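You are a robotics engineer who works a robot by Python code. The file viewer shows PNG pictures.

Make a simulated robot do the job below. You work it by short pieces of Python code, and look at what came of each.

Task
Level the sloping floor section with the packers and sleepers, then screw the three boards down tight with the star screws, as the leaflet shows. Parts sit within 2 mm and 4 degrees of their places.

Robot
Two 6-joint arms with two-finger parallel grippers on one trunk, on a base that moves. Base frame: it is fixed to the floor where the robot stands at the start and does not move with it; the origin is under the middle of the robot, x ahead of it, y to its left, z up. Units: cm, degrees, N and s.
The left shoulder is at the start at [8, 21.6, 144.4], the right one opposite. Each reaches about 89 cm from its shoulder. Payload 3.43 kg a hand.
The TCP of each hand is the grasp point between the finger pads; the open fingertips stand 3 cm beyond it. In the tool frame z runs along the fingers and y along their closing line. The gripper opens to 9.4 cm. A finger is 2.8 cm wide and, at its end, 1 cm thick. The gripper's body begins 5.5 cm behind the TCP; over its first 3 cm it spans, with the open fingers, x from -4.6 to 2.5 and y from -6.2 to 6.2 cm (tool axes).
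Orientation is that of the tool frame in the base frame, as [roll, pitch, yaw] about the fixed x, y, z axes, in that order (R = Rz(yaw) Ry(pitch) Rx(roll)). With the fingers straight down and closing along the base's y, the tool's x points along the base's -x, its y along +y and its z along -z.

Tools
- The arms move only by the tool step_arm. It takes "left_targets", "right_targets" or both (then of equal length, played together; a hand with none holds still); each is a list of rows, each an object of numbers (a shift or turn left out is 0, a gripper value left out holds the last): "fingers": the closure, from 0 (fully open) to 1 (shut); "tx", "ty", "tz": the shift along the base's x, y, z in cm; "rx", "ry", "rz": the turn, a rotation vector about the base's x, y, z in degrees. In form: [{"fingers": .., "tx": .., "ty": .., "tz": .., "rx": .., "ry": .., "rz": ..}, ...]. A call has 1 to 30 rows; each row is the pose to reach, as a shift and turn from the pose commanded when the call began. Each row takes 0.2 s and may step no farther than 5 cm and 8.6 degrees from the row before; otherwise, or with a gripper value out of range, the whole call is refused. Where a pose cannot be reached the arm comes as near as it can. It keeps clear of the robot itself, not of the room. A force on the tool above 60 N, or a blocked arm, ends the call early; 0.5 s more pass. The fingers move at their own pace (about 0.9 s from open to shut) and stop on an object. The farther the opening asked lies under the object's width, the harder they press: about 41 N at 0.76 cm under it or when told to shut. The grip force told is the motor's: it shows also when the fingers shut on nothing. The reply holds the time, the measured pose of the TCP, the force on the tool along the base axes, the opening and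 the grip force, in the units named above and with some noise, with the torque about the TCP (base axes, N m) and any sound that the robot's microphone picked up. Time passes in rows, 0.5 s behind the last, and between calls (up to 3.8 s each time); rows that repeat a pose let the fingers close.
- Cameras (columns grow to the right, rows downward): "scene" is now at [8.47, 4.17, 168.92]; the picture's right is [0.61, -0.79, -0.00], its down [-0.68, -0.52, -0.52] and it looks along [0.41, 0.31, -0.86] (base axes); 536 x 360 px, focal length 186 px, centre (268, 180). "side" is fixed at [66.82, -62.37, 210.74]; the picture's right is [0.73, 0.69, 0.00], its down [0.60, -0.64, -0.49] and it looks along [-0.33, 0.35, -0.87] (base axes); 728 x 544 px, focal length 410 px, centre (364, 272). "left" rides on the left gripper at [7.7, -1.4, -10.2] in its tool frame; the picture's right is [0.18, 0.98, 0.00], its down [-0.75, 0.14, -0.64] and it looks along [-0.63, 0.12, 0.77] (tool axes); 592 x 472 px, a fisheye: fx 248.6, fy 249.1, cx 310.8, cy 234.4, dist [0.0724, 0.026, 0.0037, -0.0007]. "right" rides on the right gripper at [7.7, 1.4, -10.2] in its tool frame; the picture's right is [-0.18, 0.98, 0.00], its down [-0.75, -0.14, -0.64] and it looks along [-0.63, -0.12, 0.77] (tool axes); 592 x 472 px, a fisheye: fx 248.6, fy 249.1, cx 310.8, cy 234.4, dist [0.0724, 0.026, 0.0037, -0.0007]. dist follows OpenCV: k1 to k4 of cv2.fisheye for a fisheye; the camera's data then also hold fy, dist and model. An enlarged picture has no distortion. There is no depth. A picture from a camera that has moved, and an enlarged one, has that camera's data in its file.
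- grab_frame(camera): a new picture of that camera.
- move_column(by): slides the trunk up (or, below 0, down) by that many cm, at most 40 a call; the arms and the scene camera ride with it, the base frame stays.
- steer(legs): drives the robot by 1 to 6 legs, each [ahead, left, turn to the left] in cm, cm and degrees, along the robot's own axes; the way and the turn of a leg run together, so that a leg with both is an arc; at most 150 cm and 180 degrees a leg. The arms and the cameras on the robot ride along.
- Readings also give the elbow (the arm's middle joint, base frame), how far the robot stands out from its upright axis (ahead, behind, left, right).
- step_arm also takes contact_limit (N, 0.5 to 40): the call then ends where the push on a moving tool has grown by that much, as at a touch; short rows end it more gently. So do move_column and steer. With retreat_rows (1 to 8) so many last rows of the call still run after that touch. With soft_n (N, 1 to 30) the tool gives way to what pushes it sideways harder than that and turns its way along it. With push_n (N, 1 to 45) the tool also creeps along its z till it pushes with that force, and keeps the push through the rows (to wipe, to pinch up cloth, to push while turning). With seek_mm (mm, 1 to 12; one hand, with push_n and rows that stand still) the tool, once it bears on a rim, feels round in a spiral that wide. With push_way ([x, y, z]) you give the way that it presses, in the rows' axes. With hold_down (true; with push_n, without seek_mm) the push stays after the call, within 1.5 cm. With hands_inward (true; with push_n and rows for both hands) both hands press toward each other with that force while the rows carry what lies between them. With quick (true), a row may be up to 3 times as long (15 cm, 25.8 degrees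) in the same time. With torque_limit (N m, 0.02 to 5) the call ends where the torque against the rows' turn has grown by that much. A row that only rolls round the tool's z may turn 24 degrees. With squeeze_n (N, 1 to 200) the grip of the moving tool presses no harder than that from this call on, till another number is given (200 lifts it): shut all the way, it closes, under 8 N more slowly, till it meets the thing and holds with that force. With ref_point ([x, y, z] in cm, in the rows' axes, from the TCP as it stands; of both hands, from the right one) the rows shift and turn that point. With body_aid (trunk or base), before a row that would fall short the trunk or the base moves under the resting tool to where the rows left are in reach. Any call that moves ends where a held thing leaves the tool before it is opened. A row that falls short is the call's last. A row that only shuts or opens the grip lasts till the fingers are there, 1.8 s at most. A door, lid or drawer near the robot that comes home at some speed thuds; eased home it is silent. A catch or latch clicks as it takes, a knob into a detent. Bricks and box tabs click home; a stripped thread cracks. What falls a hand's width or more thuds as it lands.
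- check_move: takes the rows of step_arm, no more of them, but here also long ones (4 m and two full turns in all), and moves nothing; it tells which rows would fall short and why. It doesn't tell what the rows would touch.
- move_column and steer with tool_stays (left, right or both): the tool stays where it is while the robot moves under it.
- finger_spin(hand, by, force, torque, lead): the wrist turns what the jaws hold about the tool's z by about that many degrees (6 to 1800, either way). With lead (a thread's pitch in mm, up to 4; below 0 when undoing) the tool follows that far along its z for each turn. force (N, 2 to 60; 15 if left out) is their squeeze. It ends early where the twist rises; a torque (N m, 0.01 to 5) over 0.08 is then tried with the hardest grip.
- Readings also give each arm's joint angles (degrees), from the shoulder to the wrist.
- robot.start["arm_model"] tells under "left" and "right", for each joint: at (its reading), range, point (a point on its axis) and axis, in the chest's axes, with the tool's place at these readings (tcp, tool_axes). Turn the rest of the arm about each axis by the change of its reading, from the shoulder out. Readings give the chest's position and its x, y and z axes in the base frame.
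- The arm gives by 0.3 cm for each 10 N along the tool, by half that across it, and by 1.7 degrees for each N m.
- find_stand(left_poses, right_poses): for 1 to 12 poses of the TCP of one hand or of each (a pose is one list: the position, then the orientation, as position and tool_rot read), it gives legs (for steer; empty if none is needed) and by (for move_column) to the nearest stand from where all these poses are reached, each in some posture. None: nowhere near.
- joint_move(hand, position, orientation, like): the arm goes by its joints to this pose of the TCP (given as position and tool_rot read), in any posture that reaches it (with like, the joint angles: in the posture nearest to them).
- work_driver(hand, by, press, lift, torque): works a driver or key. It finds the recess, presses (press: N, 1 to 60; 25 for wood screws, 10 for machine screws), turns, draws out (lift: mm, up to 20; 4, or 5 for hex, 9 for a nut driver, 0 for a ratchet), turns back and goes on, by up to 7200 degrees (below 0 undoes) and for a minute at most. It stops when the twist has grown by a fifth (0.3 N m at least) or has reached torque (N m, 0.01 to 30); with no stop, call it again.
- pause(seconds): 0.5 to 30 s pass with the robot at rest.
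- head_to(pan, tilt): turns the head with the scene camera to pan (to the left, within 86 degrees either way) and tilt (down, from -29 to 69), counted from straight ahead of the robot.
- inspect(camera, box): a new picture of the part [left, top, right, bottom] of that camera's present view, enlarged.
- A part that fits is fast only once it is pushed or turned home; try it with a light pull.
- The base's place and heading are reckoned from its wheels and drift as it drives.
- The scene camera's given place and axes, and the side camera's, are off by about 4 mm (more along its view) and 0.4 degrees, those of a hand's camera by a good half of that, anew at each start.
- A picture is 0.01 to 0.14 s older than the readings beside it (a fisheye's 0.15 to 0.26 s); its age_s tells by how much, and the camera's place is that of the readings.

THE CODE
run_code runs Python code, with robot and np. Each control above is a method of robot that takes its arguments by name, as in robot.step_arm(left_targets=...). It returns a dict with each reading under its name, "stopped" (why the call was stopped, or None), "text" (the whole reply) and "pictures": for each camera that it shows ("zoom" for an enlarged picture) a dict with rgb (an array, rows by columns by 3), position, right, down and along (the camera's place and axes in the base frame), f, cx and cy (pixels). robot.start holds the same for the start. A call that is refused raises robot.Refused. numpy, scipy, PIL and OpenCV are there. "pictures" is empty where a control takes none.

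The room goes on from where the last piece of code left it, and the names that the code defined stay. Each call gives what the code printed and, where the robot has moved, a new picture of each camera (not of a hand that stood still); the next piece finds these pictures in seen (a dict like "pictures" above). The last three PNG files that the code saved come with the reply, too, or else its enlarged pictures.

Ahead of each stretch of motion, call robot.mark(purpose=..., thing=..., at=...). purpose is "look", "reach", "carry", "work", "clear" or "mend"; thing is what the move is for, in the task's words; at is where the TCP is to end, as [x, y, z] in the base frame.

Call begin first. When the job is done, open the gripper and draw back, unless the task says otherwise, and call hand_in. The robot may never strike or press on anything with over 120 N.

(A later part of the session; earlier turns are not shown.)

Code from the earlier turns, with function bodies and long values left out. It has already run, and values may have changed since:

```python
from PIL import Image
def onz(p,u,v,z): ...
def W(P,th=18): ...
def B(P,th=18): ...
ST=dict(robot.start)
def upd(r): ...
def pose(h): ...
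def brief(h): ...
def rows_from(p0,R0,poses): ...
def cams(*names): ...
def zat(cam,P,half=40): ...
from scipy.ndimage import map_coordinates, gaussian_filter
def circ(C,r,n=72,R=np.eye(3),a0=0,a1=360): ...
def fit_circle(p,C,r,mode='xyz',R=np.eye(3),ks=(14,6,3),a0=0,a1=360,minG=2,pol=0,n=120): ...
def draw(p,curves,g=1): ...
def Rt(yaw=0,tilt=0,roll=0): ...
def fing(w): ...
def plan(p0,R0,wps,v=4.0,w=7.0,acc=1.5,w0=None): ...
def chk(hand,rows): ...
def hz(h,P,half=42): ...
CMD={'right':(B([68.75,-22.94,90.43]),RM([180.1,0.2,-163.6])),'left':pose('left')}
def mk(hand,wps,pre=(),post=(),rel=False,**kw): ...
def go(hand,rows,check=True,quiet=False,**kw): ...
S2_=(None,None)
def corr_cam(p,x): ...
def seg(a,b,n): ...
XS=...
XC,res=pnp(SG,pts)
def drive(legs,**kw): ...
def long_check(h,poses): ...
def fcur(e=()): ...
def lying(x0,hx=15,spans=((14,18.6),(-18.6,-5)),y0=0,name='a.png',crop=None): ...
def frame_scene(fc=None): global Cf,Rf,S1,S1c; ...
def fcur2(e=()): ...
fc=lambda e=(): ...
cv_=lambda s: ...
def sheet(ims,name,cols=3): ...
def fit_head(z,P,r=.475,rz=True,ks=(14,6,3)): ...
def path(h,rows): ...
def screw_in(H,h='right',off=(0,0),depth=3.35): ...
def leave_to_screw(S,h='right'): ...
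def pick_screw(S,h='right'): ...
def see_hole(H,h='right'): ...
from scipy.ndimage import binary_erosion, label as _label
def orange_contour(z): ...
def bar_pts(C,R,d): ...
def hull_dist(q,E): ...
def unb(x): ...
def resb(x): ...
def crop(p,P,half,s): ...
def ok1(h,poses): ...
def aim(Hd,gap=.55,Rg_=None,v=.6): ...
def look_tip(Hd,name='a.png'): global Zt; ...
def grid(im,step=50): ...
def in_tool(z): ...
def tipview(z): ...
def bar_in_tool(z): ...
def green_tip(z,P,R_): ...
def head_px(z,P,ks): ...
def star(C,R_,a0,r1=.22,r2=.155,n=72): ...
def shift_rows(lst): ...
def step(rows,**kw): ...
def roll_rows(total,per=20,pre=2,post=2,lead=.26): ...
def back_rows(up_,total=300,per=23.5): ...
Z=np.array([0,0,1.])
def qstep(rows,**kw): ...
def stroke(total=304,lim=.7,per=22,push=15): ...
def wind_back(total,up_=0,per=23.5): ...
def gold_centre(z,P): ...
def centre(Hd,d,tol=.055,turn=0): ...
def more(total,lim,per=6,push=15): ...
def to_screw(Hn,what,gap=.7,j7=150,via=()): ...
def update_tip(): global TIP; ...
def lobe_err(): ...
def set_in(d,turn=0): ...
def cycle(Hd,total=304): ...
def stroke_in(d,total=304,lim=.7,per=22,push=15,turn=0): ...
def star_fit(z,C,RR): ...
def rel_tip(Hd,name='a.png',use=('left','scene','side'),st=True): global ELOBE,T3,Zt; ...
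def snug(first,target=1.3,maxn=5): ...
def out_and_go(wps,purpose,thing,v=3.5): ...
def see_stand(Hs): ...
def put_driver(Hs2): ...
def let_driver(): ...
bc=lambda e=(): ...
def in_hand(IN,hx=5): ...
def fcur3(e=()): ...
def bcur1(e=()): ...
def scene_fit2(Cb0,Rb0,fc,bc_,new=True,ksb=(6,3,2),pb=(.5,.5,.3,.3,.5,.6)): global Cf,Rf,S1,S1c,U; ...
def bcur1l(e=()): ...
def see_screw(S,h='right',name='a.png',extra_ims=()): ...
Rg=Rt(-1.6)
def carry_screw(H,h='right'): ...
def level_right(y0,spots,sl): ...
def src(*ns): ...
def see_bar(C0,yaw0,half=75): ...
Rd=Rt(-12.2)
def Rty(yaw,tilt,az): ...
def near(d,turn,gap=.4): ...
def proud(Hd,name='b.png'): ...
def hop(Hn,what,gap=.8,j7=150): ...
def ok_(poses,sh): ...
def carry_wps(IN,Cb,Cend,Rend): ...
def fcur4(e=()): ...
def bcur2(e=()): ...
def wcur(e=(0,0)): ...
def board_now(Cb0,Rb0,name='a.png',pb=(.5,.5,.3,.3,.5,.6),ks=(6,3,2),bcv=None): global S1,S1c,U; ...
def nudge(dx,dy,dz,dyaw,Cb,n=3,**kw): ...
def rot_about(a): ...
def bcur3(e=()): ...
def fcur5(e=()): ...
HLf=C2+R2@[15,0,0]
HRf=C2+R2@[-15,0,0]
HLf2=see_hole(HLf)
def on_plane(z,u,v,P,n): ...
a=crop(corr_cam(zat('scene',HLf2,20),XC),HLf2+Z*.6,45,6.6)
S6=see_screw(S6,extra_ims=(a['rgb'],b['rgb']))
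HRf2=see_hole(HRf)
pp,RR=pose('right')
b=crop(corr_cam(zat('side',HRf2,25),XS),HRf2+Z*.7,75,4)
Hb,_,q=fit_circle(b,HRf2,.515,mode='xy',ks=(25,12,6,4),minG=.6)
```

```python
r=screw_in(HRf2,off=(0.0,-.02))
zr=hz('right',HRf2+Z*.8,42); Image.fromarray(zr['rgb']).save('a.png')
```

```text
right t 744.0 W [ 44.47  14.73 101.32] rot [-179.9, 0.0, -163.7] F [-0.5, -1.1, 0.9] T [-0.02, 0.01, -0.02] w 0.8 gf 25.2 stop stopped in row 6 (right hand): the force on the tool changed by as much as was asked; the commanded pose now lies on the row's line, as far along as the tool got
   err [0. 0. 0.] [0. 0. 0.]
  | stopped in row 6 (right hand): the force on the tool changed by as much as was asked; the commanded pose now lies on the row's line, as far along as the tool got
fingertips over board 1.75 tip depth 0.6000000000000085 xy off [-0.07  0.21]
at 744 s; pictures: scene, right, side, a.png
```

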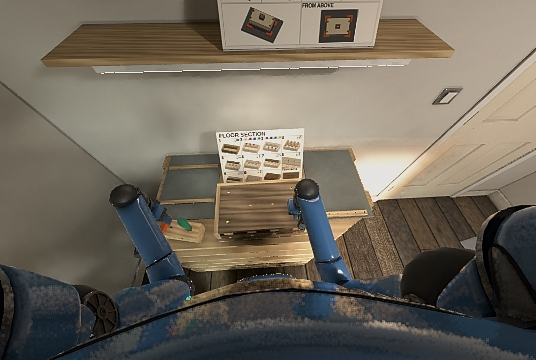

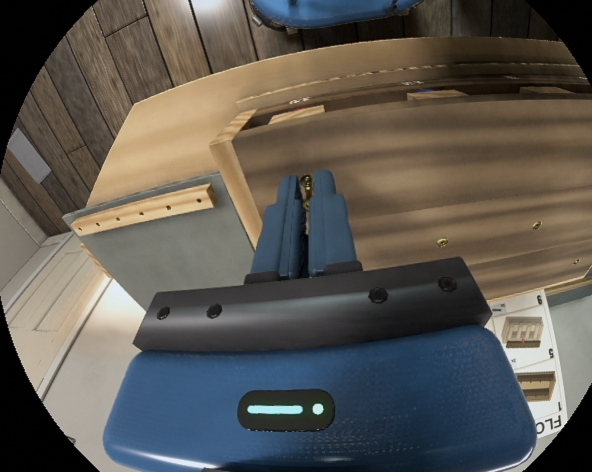

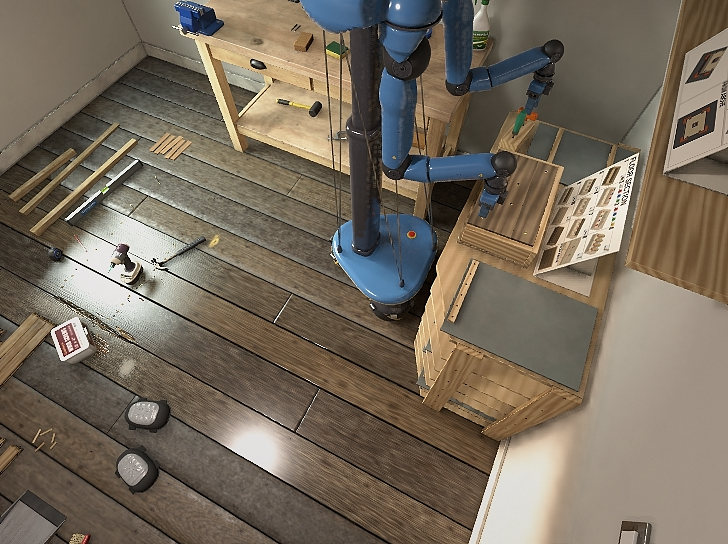

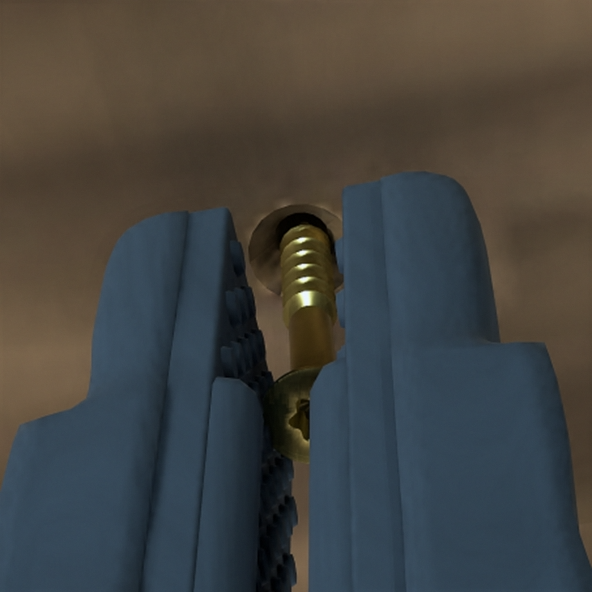

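```python
pp,RR=pose('right'); z=hz('right',HRf2+Z*.3,22)
C,r_,q=fit_circle(z,HRf2,.515,mode='xy',ks=(14,8,4),minG=.8,R=RR@np.diag([1,-1,-1.]),a0=-70,a1=100); print('hole',W(C),q,'in tool',RR.T@(C-pp))
cams('side'); b=crop(corr_cam(zat('side',HRf2,25),XS),HRf2+Z*.7,75,4)
sheet([draw(z,[circ(C,.515,30),circ(C-Z*.25,.265,20),seg(pp+RR@[0,0,1.8],pp+RR@[0,0,5.2],8)],.7),b['rgb']],'a.png')
```

```text
hole [44.49 14.54 96.72] (1.13, 38) in tool [-0.03 -0.18  4.6 ]
at 744 s; pictures: a.png
```

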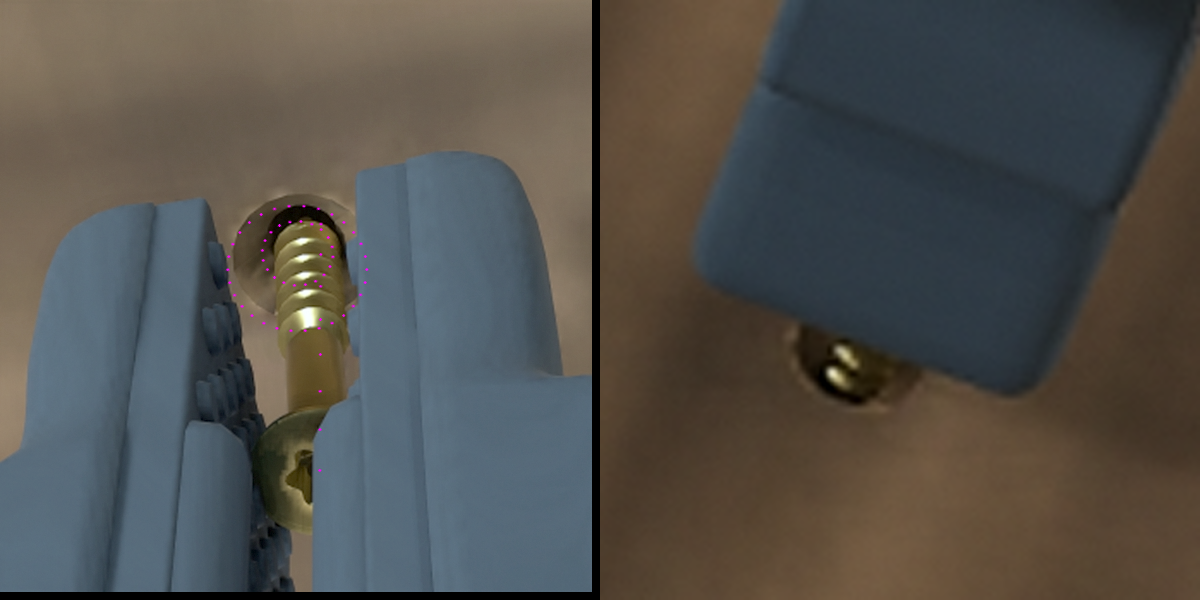

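```python
robot.mark(purpose='mend',thing='star screw',at=(HRf2+Z*3).tolist())
c=RR@np.array([.05,-.15,0]); dz=pp[2]-(HRf2[2]+2.97)
lst=[(c+Z*.04,0),(c,0)]+[(c-Z*dz*k/5,0) for k in range(1,6)]; lst+=[lst[-1]]
CMD['right']=(pp,RR)
r=go('right',shift_rows(lst),contact_limit=5)
pp,RR=pose('right'); print('tip depth',HRf2[2]-(pp[2]-5.2))
zr=hz('right',HRf2+Z*.8,30); Image.fromarray(zr['rgb']).save('a.png')
```

```text
right t 745.9 W [44.46 14.61 99.73] rot [-179.9, 0.1, -163.7] F [1.5, 0.7, 3.4] T [0.05, 0.0, 0.01] w 0.8 gf 24.7 stop None
   err [0.05 0.03 0.04] [-0.  -0.1  0. ]
tip depth 2.1899999999999977
at 746 s; pictures: scene, right, side, a.png
```

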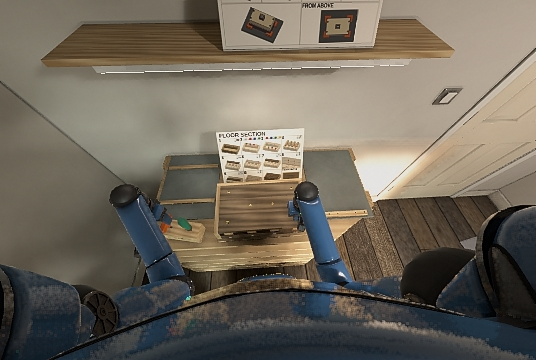

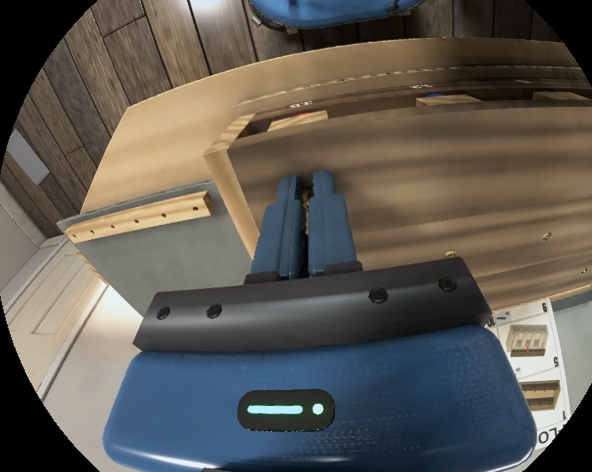

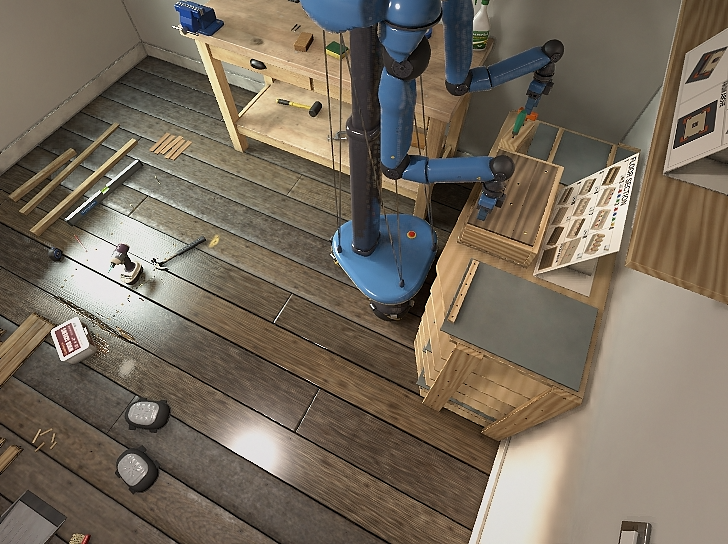

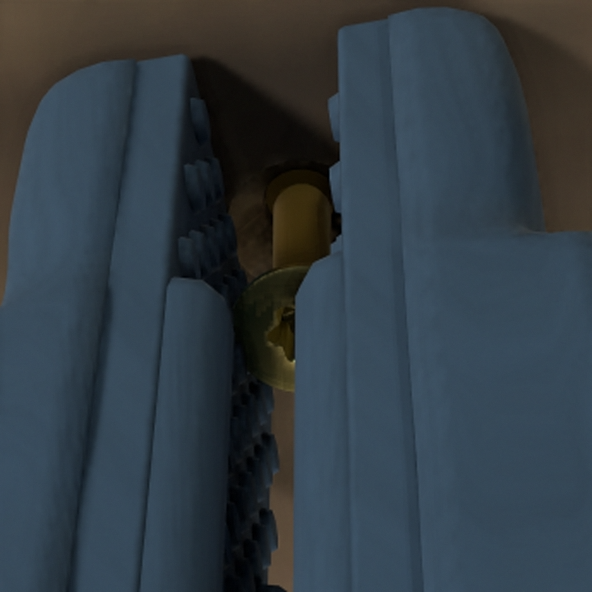

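```python
pp,RR=pose('right'); CMD['right']=(pp,RR)
Pp=B([42,-7,103.0])
robot.mark(purpose='clear',thing='star screw',at=Pp.tolist())
go('right',[dict(fingers=fing(1.8))],quiet=True)
go('right',mk('right',[(pp+Z*3.3,Rg,1.2,1.8),(Pp,Rg,0,9.4)],v=4,acc=1.3))
cams('scene','side'); ims=[]; HF={}
for k,H in(('L',HLf),('R',HRf)):
    a=crop(corr_cam(zat('scene',H,20),XC),H+Z*.6,45,6.6); b=crop(corr_cam(zat('side',H,25),XS),H+Z*.6,75,4)
    Ca=gold_centre(a,np.r_[H[:2],97.97]); Cb=gold_centre(b,np.r_[H[:2],97.97])
    print(k,W(H),W(Ca),W(Cb))
    ims+=[draw(a,[circ(Ca,.47,24),circ(np.r_[Ca[:2],Ca[2]-1.25],.515,24)],.8),draw(b,[circ(Cb,.47,24),circ(np.r_[Cb[:2],Cb[2]-1.25],.515,24)],.8)]
    HF[k]=(Ca+Cb)/2
sheet(ims,'b.png',2)
Cbar,ybar=see_bar(B([46.1,70.0,98.53]),-12.25)
```

```text
right t 748.8 W [ 42.05  -7.06 103.05] rot [180.0, 0.2, -163.7] F [-0.2, -1.4, 0.3] T [0.02, -0.01, 0.01] w 9.42 gf 0.0 stop None
   err [ 0.05 -0.06  0.05] [-0.01 -0.2  -0.1 ]
L [44.67 44.49 96.68] [44.82 44.49 97.97] [44.75 44.41 97.97]
R [44.31 14.49 96.72] [44.33 14.49 97.97] [44.33 14.32 97.97]
bar [46.17 70.11 98.49] yaw -11.722125434240063 res 0.29025298005646505
at 749 s; pictures: scene, right, side, b.png, a.png
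```

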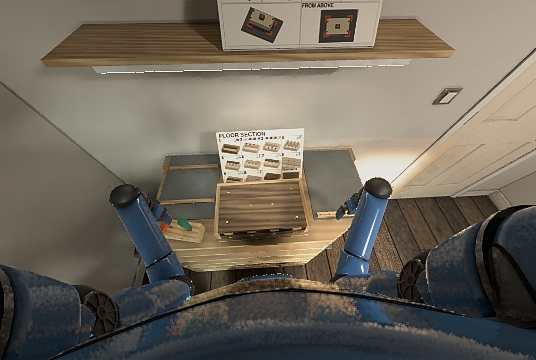

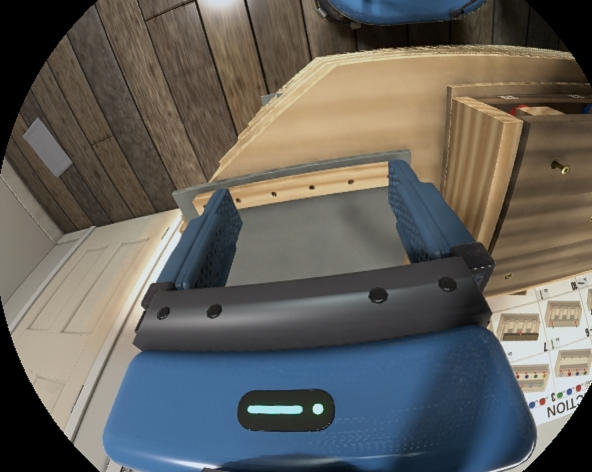

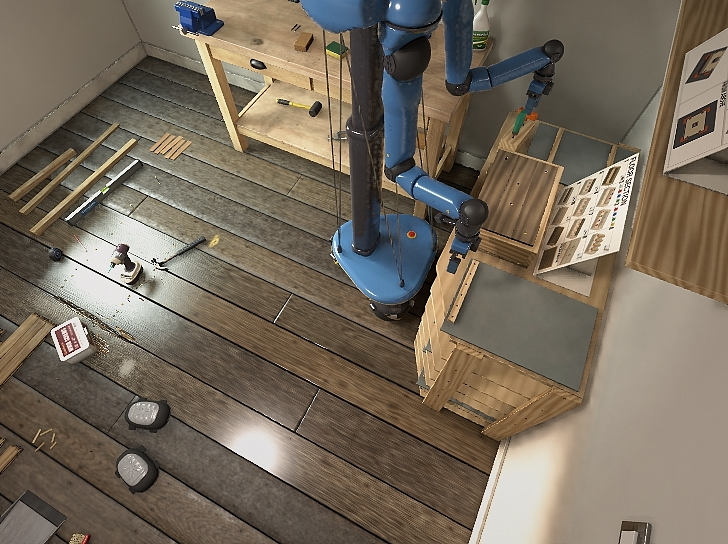

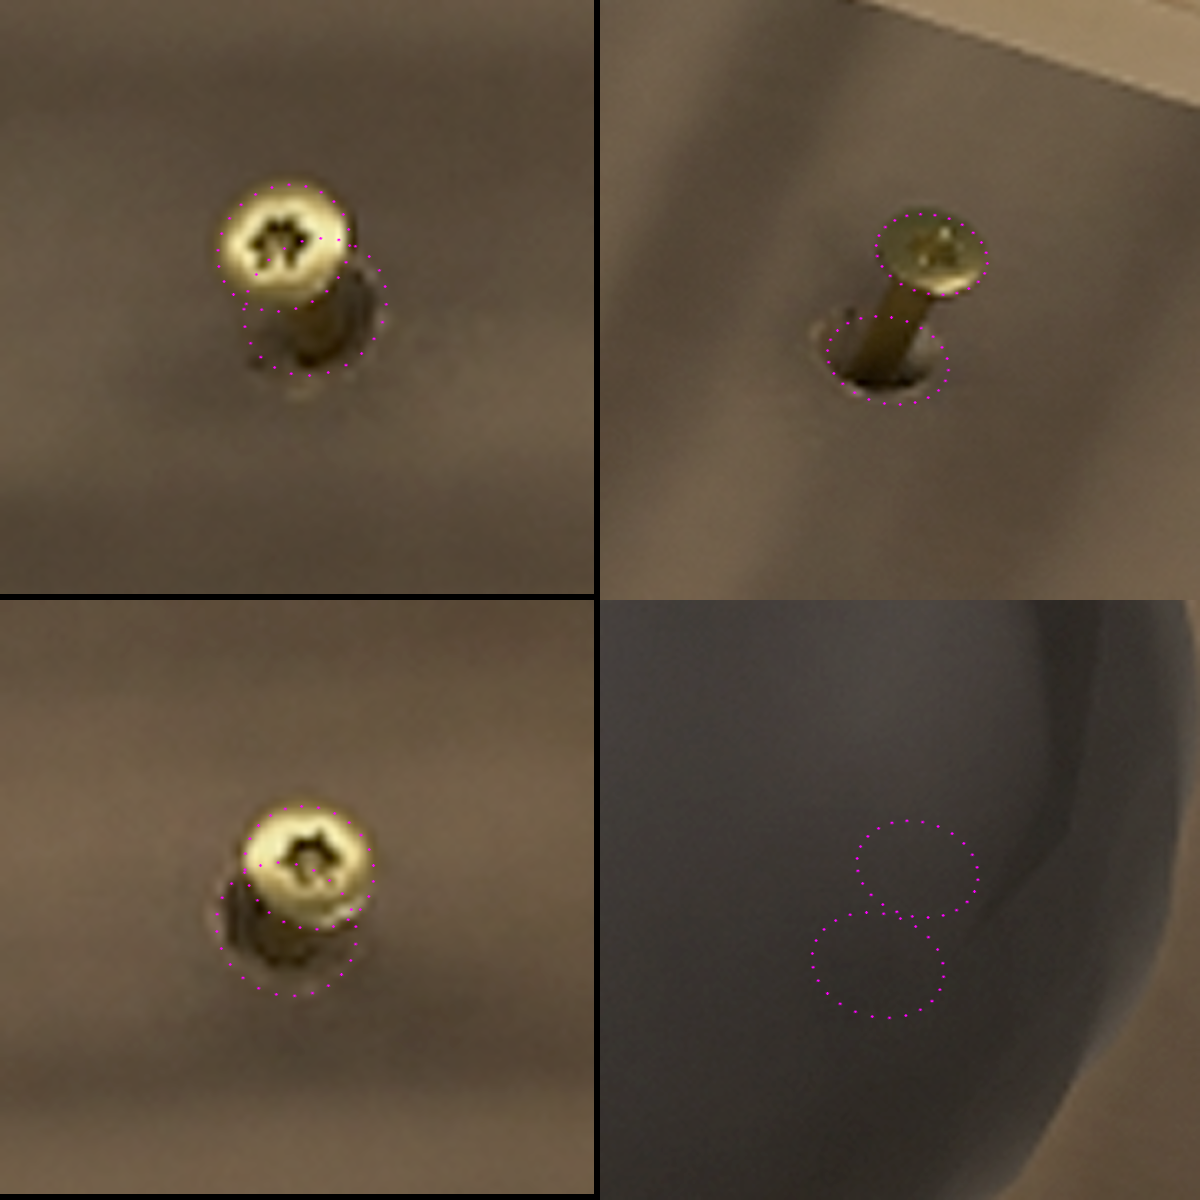

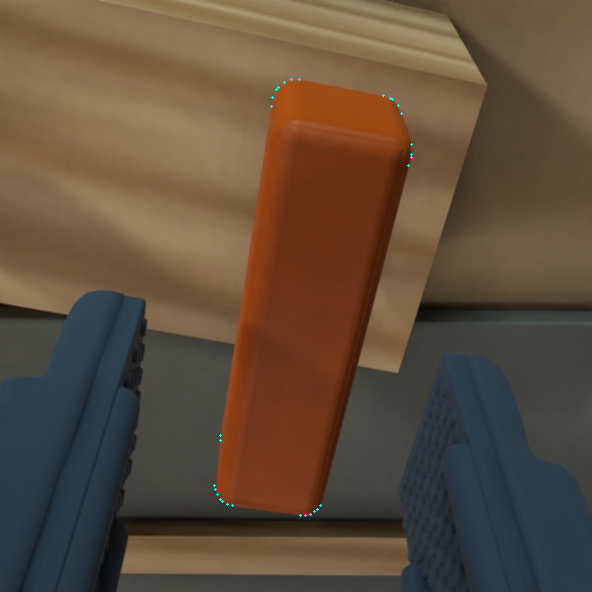

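```python
HdL=HF['L'].copy(); HdR=B([44.33,14.47,97.97])
CMD['left']=pose('left')
print('chest',W(np.array(ST['chest position'])))
for sh in((-21.75,-4.8,0),(-21.3,-4.8,0),(-22.2,-4.8,0),(-21.75,-4.2,0),(-21.75,-5.4,0)):
    mid=(B([46+21,65,106.5])+B(sh),Rt(-5,4))
    a=ok_([mid,(HdL+Z*12.0,Rt(0)),(HdL+Z*9,Rt(0))],sh)
    b=ok_([mid,(HdR+Z*11.8,Rt(-30)),(HdR+Z*8,Rt(-30))],sh)
    c=ok_([mid,(B([46.15,70.05,104.5]),Rd),(B([46.15,70.05,97.0]),Rd)],sh)
    print(sh,a[:110],'|',b[:110],'|',c[:110])
Rd=Rt(-11.9)
p=np.r_[Cbar[:2],97.45]-Rd@[.03,0,0]
print(long_check('left',[(p,Rd),(p+Z*7.1,Rd)]))
```

```text
chest [  5.77  30.36 150.56]
(-21.75, -4.8, 0) ok | ok | ok
(-21.3, -4.8, 0) ok | ok | ok
(-22.2, -4.8, 0) ok | ok | ok
(-21.75, -4.2, 0) ok | ok | ok
(-21.75, -5.4, 0) ok | ok | ok
every row is in reach
at 749 s; pictures: scene, side
```

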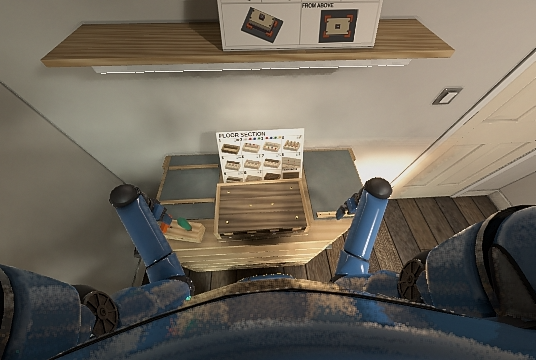

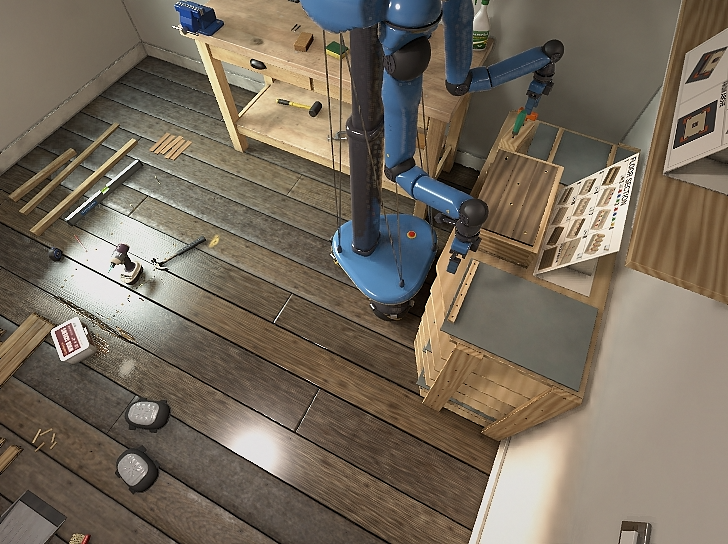

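```python
pp,RR=CMD['left']
robot.mark(purpose='reach',thing='T-handle star driver',at=p.tolist())
r=go('left',mk('left',[(np.r_[p[:2],pp[2]-2],Rd,1),(p,Rd)],rel=True,v=1.5,post=S2_),contact_limit=6)
pp,RR=pose('left'); xb,res=bar_in_tool(hz('left',pp+RR@[2,0,-1.2],85)); print(xb,res)
assert not r['stopped'] and abs(xb[0]-.09)<.3 and abs(xb[1])<.3
c=RR@np.array([xb[0]-.09,xb[1],0.0])
rows=shift_rows([(c,0),(c,0),(c,0),(c,0)]); rows[1]['fingers']=1.0
r=qstep(rows,squeeze_n=200); brief('left')
pp,RR=pose('left'); print(bar_in_tool(hz('left',pp+RR@[2,0,-1.2],85)))
```

```text
left t 751.8 W [46.16 70.25 97.58] rot [-180.0, -0.1, -174.3] F [-0.4, -0.1, 0.0] T [-0.03, 0.01, -0.03] w 4.61 gf 0.0 stop None
   err [-0.04  0.14  0.13] [ 0.02  0.1  -0.4 ]
[-0.02 -0.04 -0.88  0.5   0.7  -0.53] 0.31958965315834575
  t 753.1 z 97.46 F [-0.9, -0.8, -0.1] Tz -0.03 j7 -41.4 w 2.56 []
left t 753.1 W [46.29 70.16 97.46] rot [179.9, -0.1, -174.2] F [-0.9, -0.8, -0.1] T [0.0, 0.04, -0.03] w 2.56 gf 41.2 stop None
(array([ 0.13, -0.04, -1.01, -0.29, -0.64, -0.59]), np.float64(0.5000173565598516))
at 753 s; pictures: scene, left, side, 1819_zoom.png, 1821_zoom.png
```

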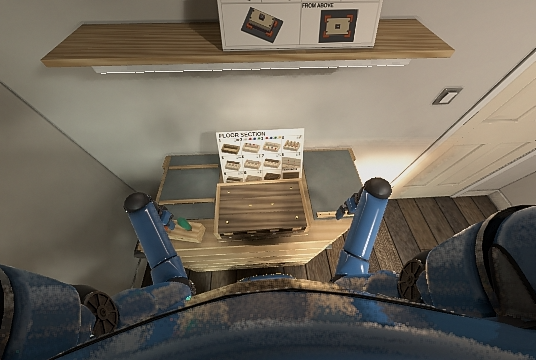

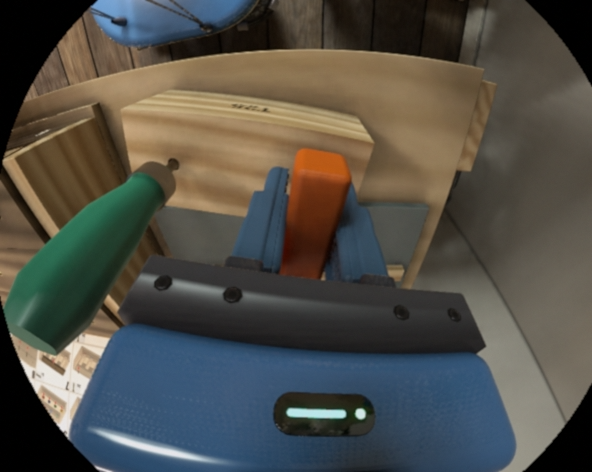

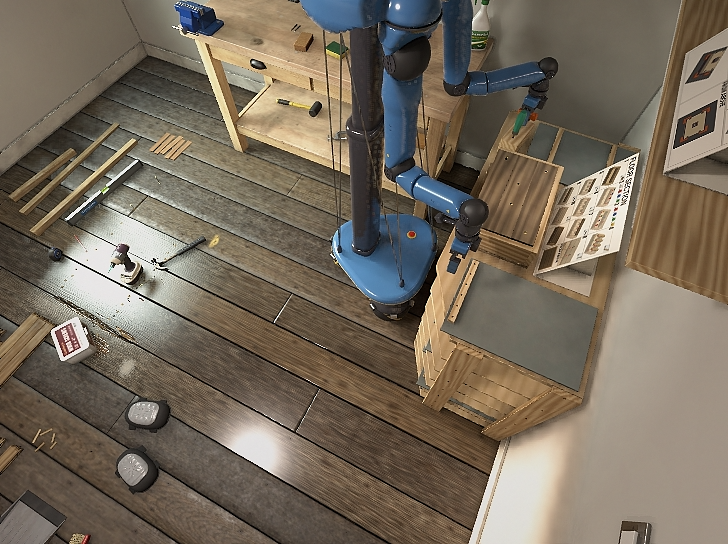

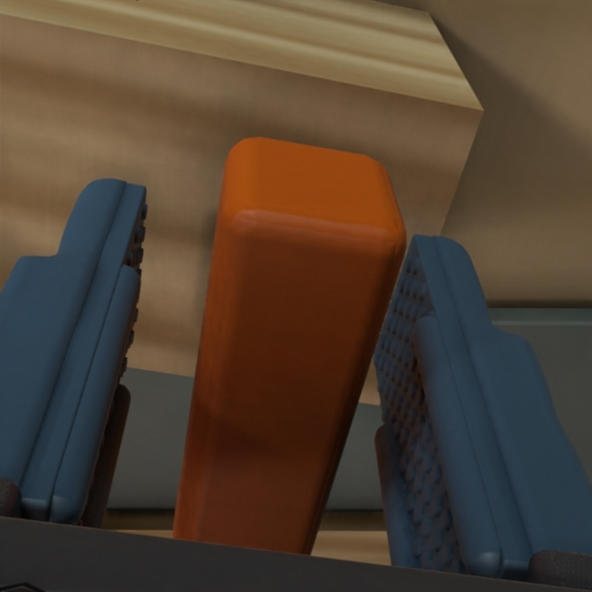

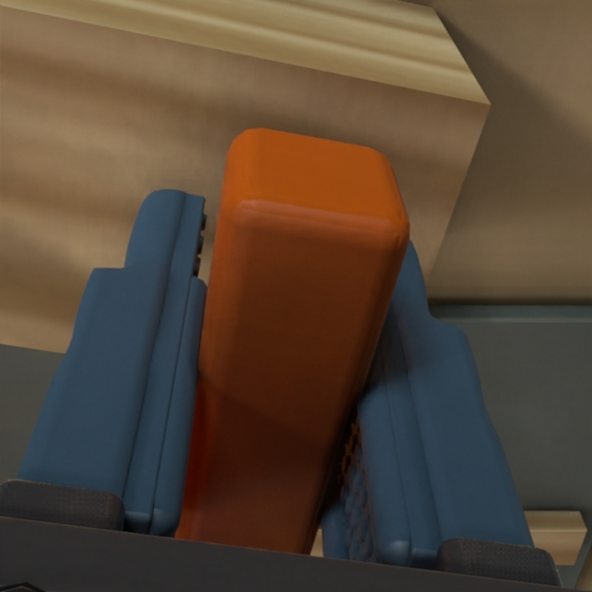

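```python
TIP=np.array([0.02,0.02,10.9])
pp,RR=pose('left'); CMD['left']=(pp,RR)
p1=pp+Z*7.2
w=W(HdL); Pend=B([w[0]+21.75,w[1]+4.8,110.1])
wps=[(p1+Z*.25,Rty(-11,.5,28),.3),(B([53,69.6,106.6]),Rty(10,7,24),4),(B([62,63,108.8]),Rty(55,4,12),6),(B([66,55.5,110]),Rt(102),5),(Pend,Rt(146),0)]
rows1=mk('left',[(p1,RR)],v=1.5,acc=.8)
ps=plan(p1,RR,wps,v=4,w=8.2,acc=1.2); print(len(ps))
t=chk('left',rows_from(pp,RR,[(p1,RR,None)]+ps)); print(t)
for p_,R_,_ in ps[::2]:
    print(W(p_),'tip',W(p_+R_@TIP),'cam',W(p_+R_@[9.5,-1.4,-10.2]),'green',round(np.hypot(*(W(p_)[:2]-[44.3,60.9])),1))
assert 'every row' in t
robot.mark(purpose='carry',thing='T-handle star driver, to the front board\'s left screw',at=(HdL+Z*11.5).tolist())
r=go('left',rows1,contact_limit=8)
assert not r['stopped']
update_tip()
r=go('left',rows_from(*CMD['left'],ps)); print(ST['left_joint angles'])
```

```text
23
every row is in reach
[ 46.42  70.15 104.94] tip [46.51 70.22 94.04] cam [ 36.72  70.48 115.05] green 9.5
[ 49.72  69.87 105.77] tip [50.38 70.14 94.9 ] cam [ 39.59  68.3  115.32] green 10.5
[ 54.14  68.73 106.88] tip [55.24 69.25 96.05] cam [ 44.38  64.34 115.92] green 12.6
[ 57.43  66.35 107.68] tip [58.35 66.76 96.83] cam [ 49.28  59.75 116.98] green 14.2
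[ 60.62  63.95 108.47] tip [61.37 64.19 97.59] cam [ 54.65  55.68 118.08] green 16.6
[ 62.82  61.43 109.05] tip [63.38 61.6  98.16] cam [ 59.51  52.07 118.93] green 18.5
[ 64.23  58.83 109.47] tip [64.52 58.96 98.57] cam [ 63.86  49.09 119.53] green 20.0
[ 65.56  56.23 109.87] tip [65.61 56.26 98.97] cam [ 68.12  46.95 120.04] green 21.8
[ 66.14  53.81 110.03] tip [66.13 53.79 99.13] cam [ 71.27  45.69 120.23] green 23.0
[ 66.34  51.48 110.06] tip [66.34 51.45 99.16] cam [ 73.55  45.14 120.26] green 24.0
[ 66.48  49.81 110.09] tip [66.49 49.78 99.19] cam [ 74.84  45.07 120.29] green 24.8
[ 66.53  49.25 110.1 ] tip [66.54 49.22 99.2 ] cam [ 75.19  45.1  120.3 ] green 25.1
left t 756.6 W [ 46.13  70.12 104.67] rot [180.0, 0.3, -174.2] F [0.3, 0.4, 0.4] T [-0.03, 0.03, -0.02] w 2.56 gf 41.3 stop None
   err [-0.16 -0.04  0.01] [-0.18 -0.37 -0.  ]
   tip in tool [-0.06  0.06 10.9 ]
left t 761.5 W [ 66.44  49.23 110.25] rot [179.9, 0.0, -15.7] F [0.0, -0.3, -0.6] T [-0.03, -0.01, -0.03] w 2.56 gf 40.4 stop None
   err [-0.09 -0.02  0.15] [-0.08  0.06  0.3 ]
[-3.0, 31.7, 0.0, 81.5, 0.0, -113.2, 149.2]
at 762 s; pictures: scene, left, side, 1826_zoom.png
```

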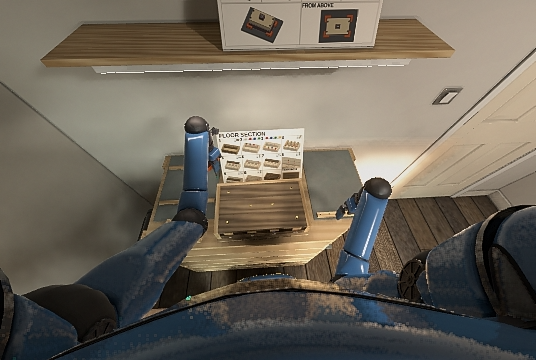

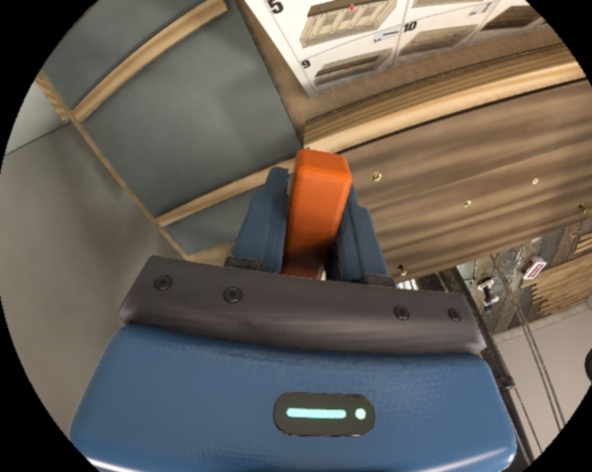

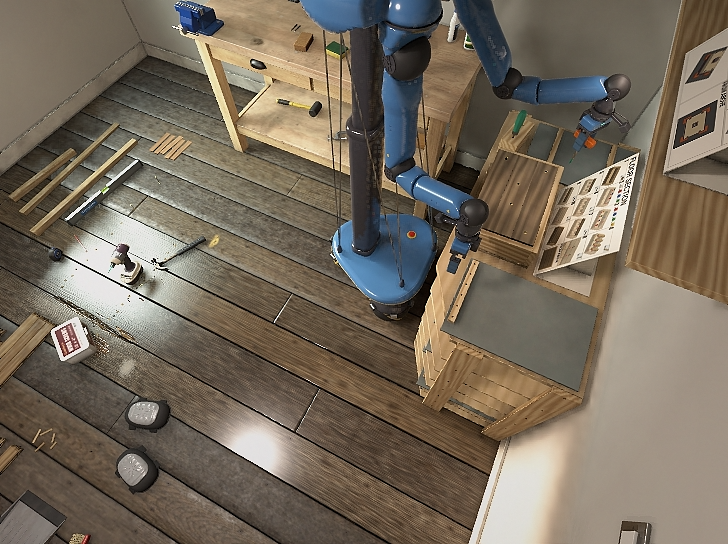

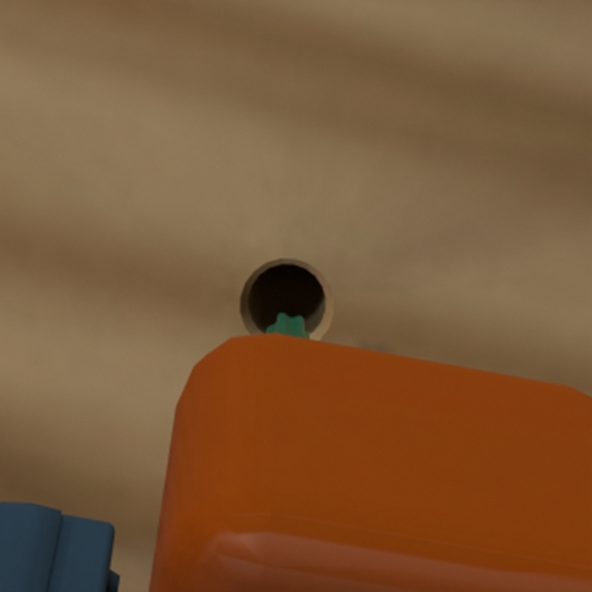

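```python
drive([[-21.7,-4.85,0]])
upd(robot.pause(seconds=1.0))
for h in('left','right'): CMD[h]=pose(h); brief(h)
def update_tip():
    global TIP
    pp,RR=pose('left'); z=crop(hz('left',pp+RR@[0,0,11.2],30),pp+RR@[0,0,10.8],100,2.5)
    im=gaussian_filter(z['rgb'].astype(float),(1.5,1.5,0)); g=(im[...,1]-im[...,0])>4
    lab,n=_label(g); k=np.argmax(np.bincount(lab.ravel())[1:])+1; g=lab==k
    yy,xx=np.nonzero(g); top=np.percentile(yy,.8); depth=yy.max()-top
    if depth>100: m=(yy>top+55)&(yy<top+85); u=xx[m].mean()+.5+5
    else:
        top=yy.min()+4; m=(yy>top+10)&(yy<top+20); u=xx[m].mean()+.5-1
    P=onz(in_tool(z),u,top+46,TIP[2]); print('   tip in tool',np.round(P,3),'seen',depth)
    if np.linalg.norm(P-TIP)<.15: TIP=P
Hd=HdL.copy(); update_tip(); d=rel_tip(Hd)
```

```text
left t 763.8 W [ 44.03  44.08 110.31] rot [-180.0, -0.1, -16.1] F [-0.8, -0.8, -0.3] T [0.02, 0.04, 0.02] w 2.56 gf 41.2 stop None
right t 763.8 W [ 19.3  -12.11 103.13] rot [-179.9, 0.3, -163.7] F [0.2, -0.3, -0.3] T [0.03, -0.03, 0.01] w 9.42 gf 0.0 stop None
base [-16.69  25.47] 17.7 chest [-16.79  25.42 150.63]
left t 764.8 W [ 44.39  44.15 110.27] rot [179.9, 0.0, -16.0] F [-0.2, -0.6, -1.3] T [-0.01, 0.01, 0.01] w 2.56 gf 40.8 stop None
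right t 764.8 W [ 19.68 -11.97 102.88] rot [-179.9, 0.1, -163.8] F [0.5, -0.2, -0.3] T [0.01, -0.06, -0.01] w 9.42 gf 0.0 stop None
   tip in tool [-0.1  -0.04 10.9 ] seen 58.0
tip-head [-0.47 -0.18  1.43] res 0.072 head by reading [44.79 44.41 97.94] lobe turn 29 score 4.85
at 765 s; pictures: scene, right, left, side, a.png
```

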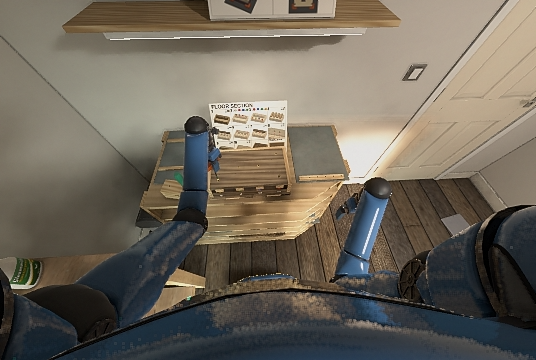

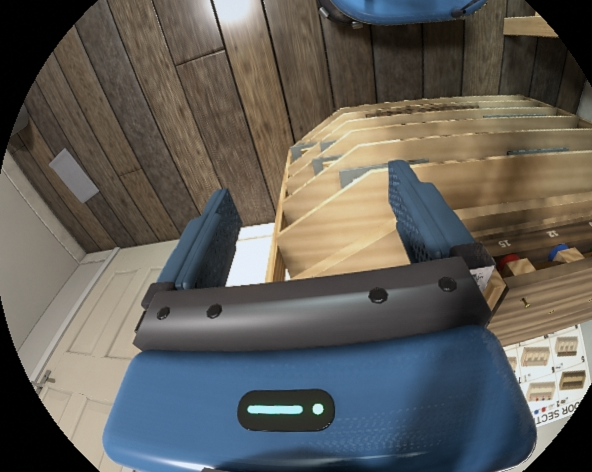

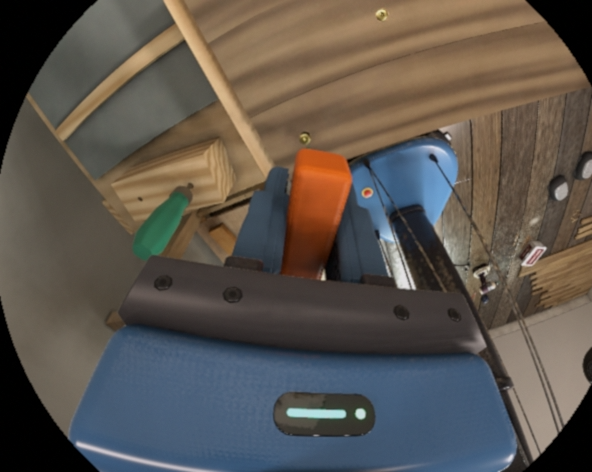

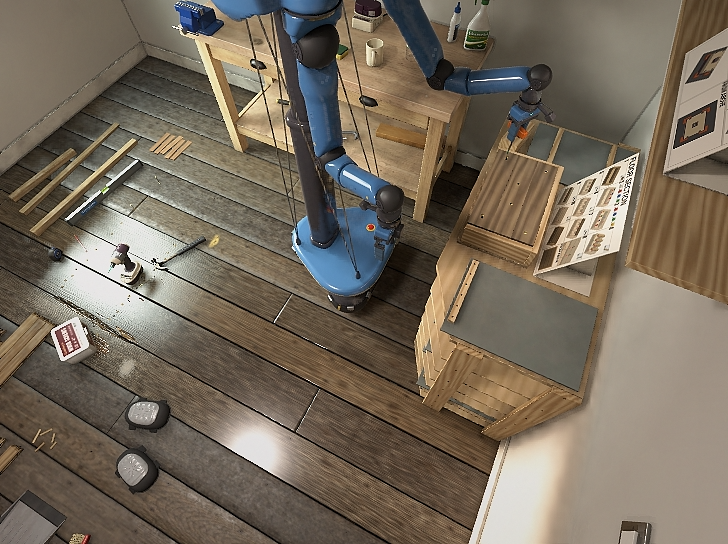

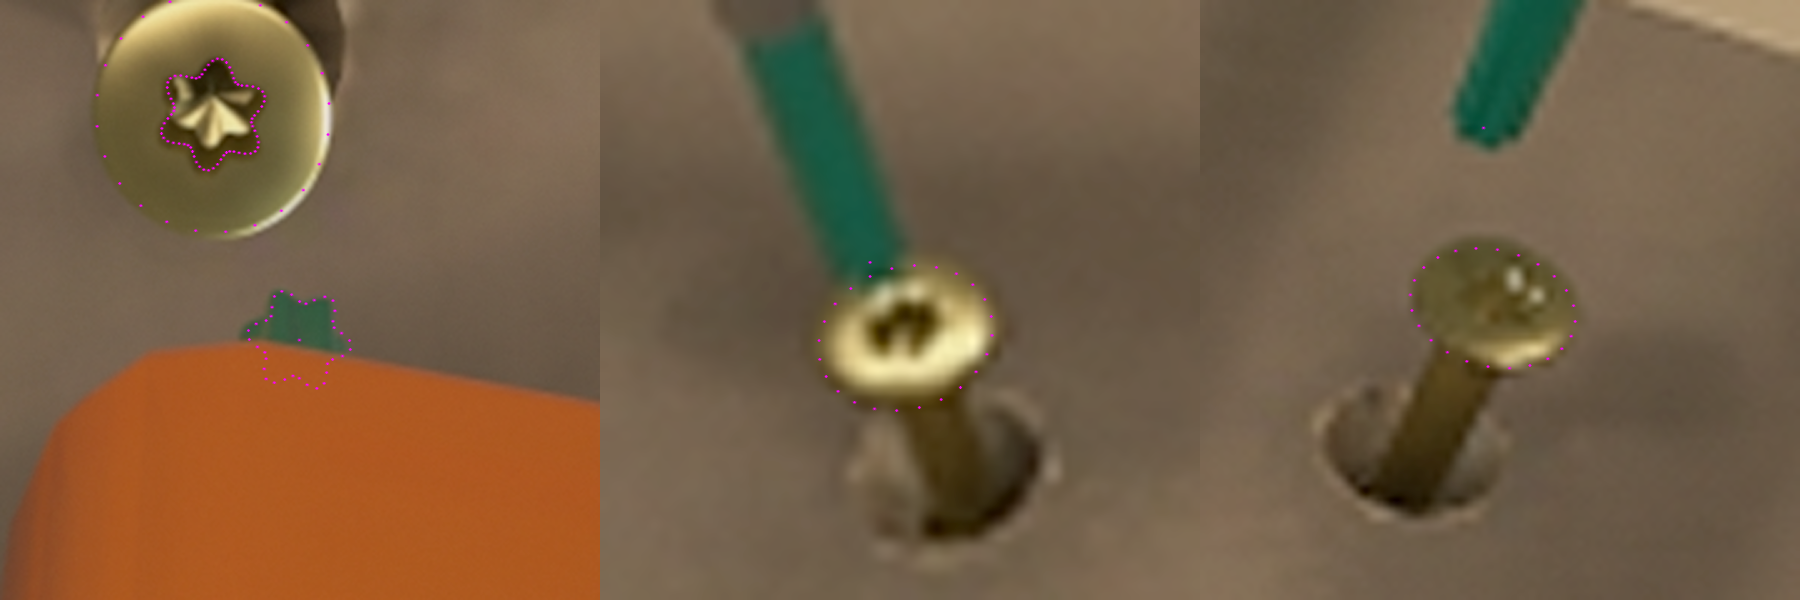

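```python
robot.mark(purpose='work',thing="the front board's left star screw",at=(Hd+Z*9.4).tolist())
near(d,ELOBE-60,gap=.45)
update_tip(); d=rel_tip(Hd); e=lobe_err()
```

```text
t 766.3 z 109.26 F [0.1, 0.3, -1.3] Tz 0.02 j7 117.9 w 2.56 []
   tip in tool [-0.09 -0.04 10.9 ] seen 60.0
tip-head [0.08 0.05 0.43] res 0.069 head by reading [44.63 44.44 97.93] lobe turn -1 score 2.90
   lobe turn 8.0 contrast 1.18
at 766 s; pictures: scene, left, side, a.png
```

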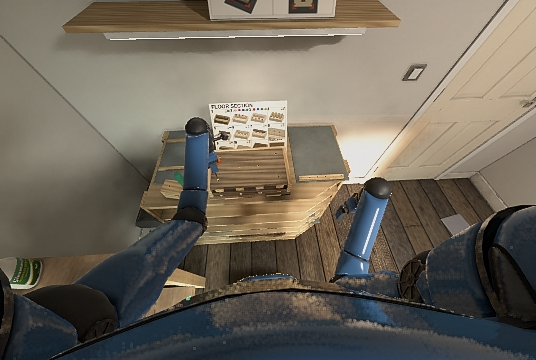

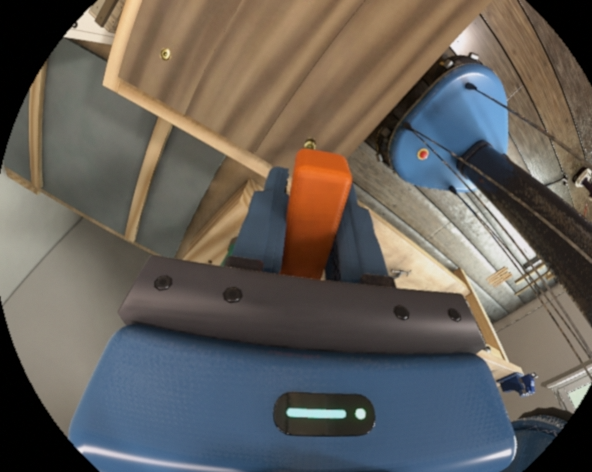

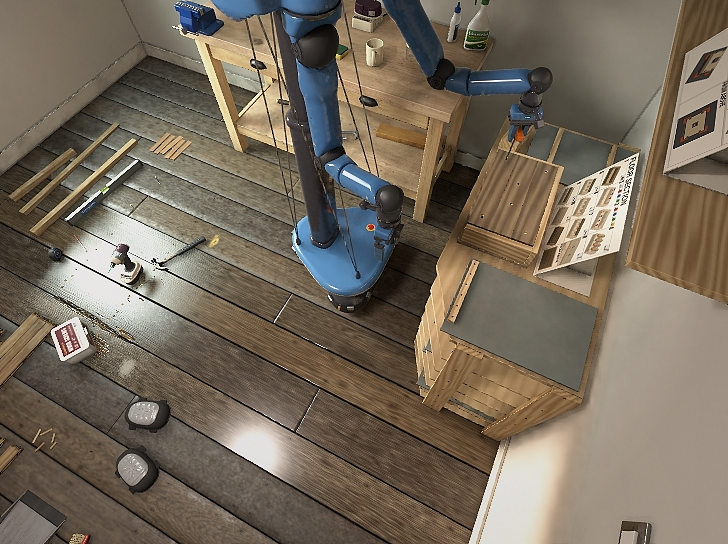

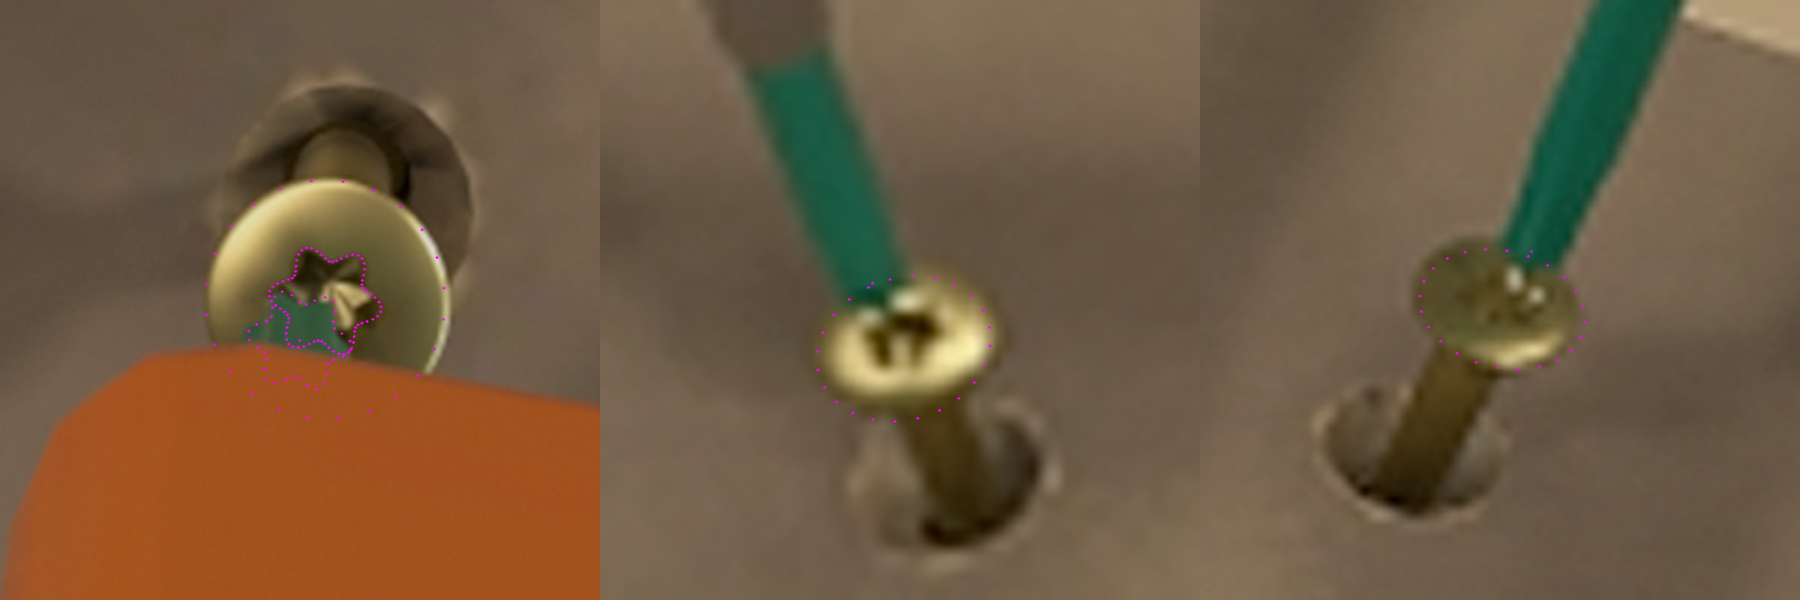

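```python
ok=set_in(d*[1.05,1.05,1],0); print(ok)
d=rel_tip(Hd,st=False)
```

```text
t 767.6 z 108.63 F [0.0, -0.4, 2.5] Tz 0.02 j7 118.0 w 2.56 []
True
tip-head [ 0.04 -0.07  0.03] res 0.116 head by reading [44.46 44.58 97.7 ]
at 768 s; pictures: scene, left, side, a.png
```

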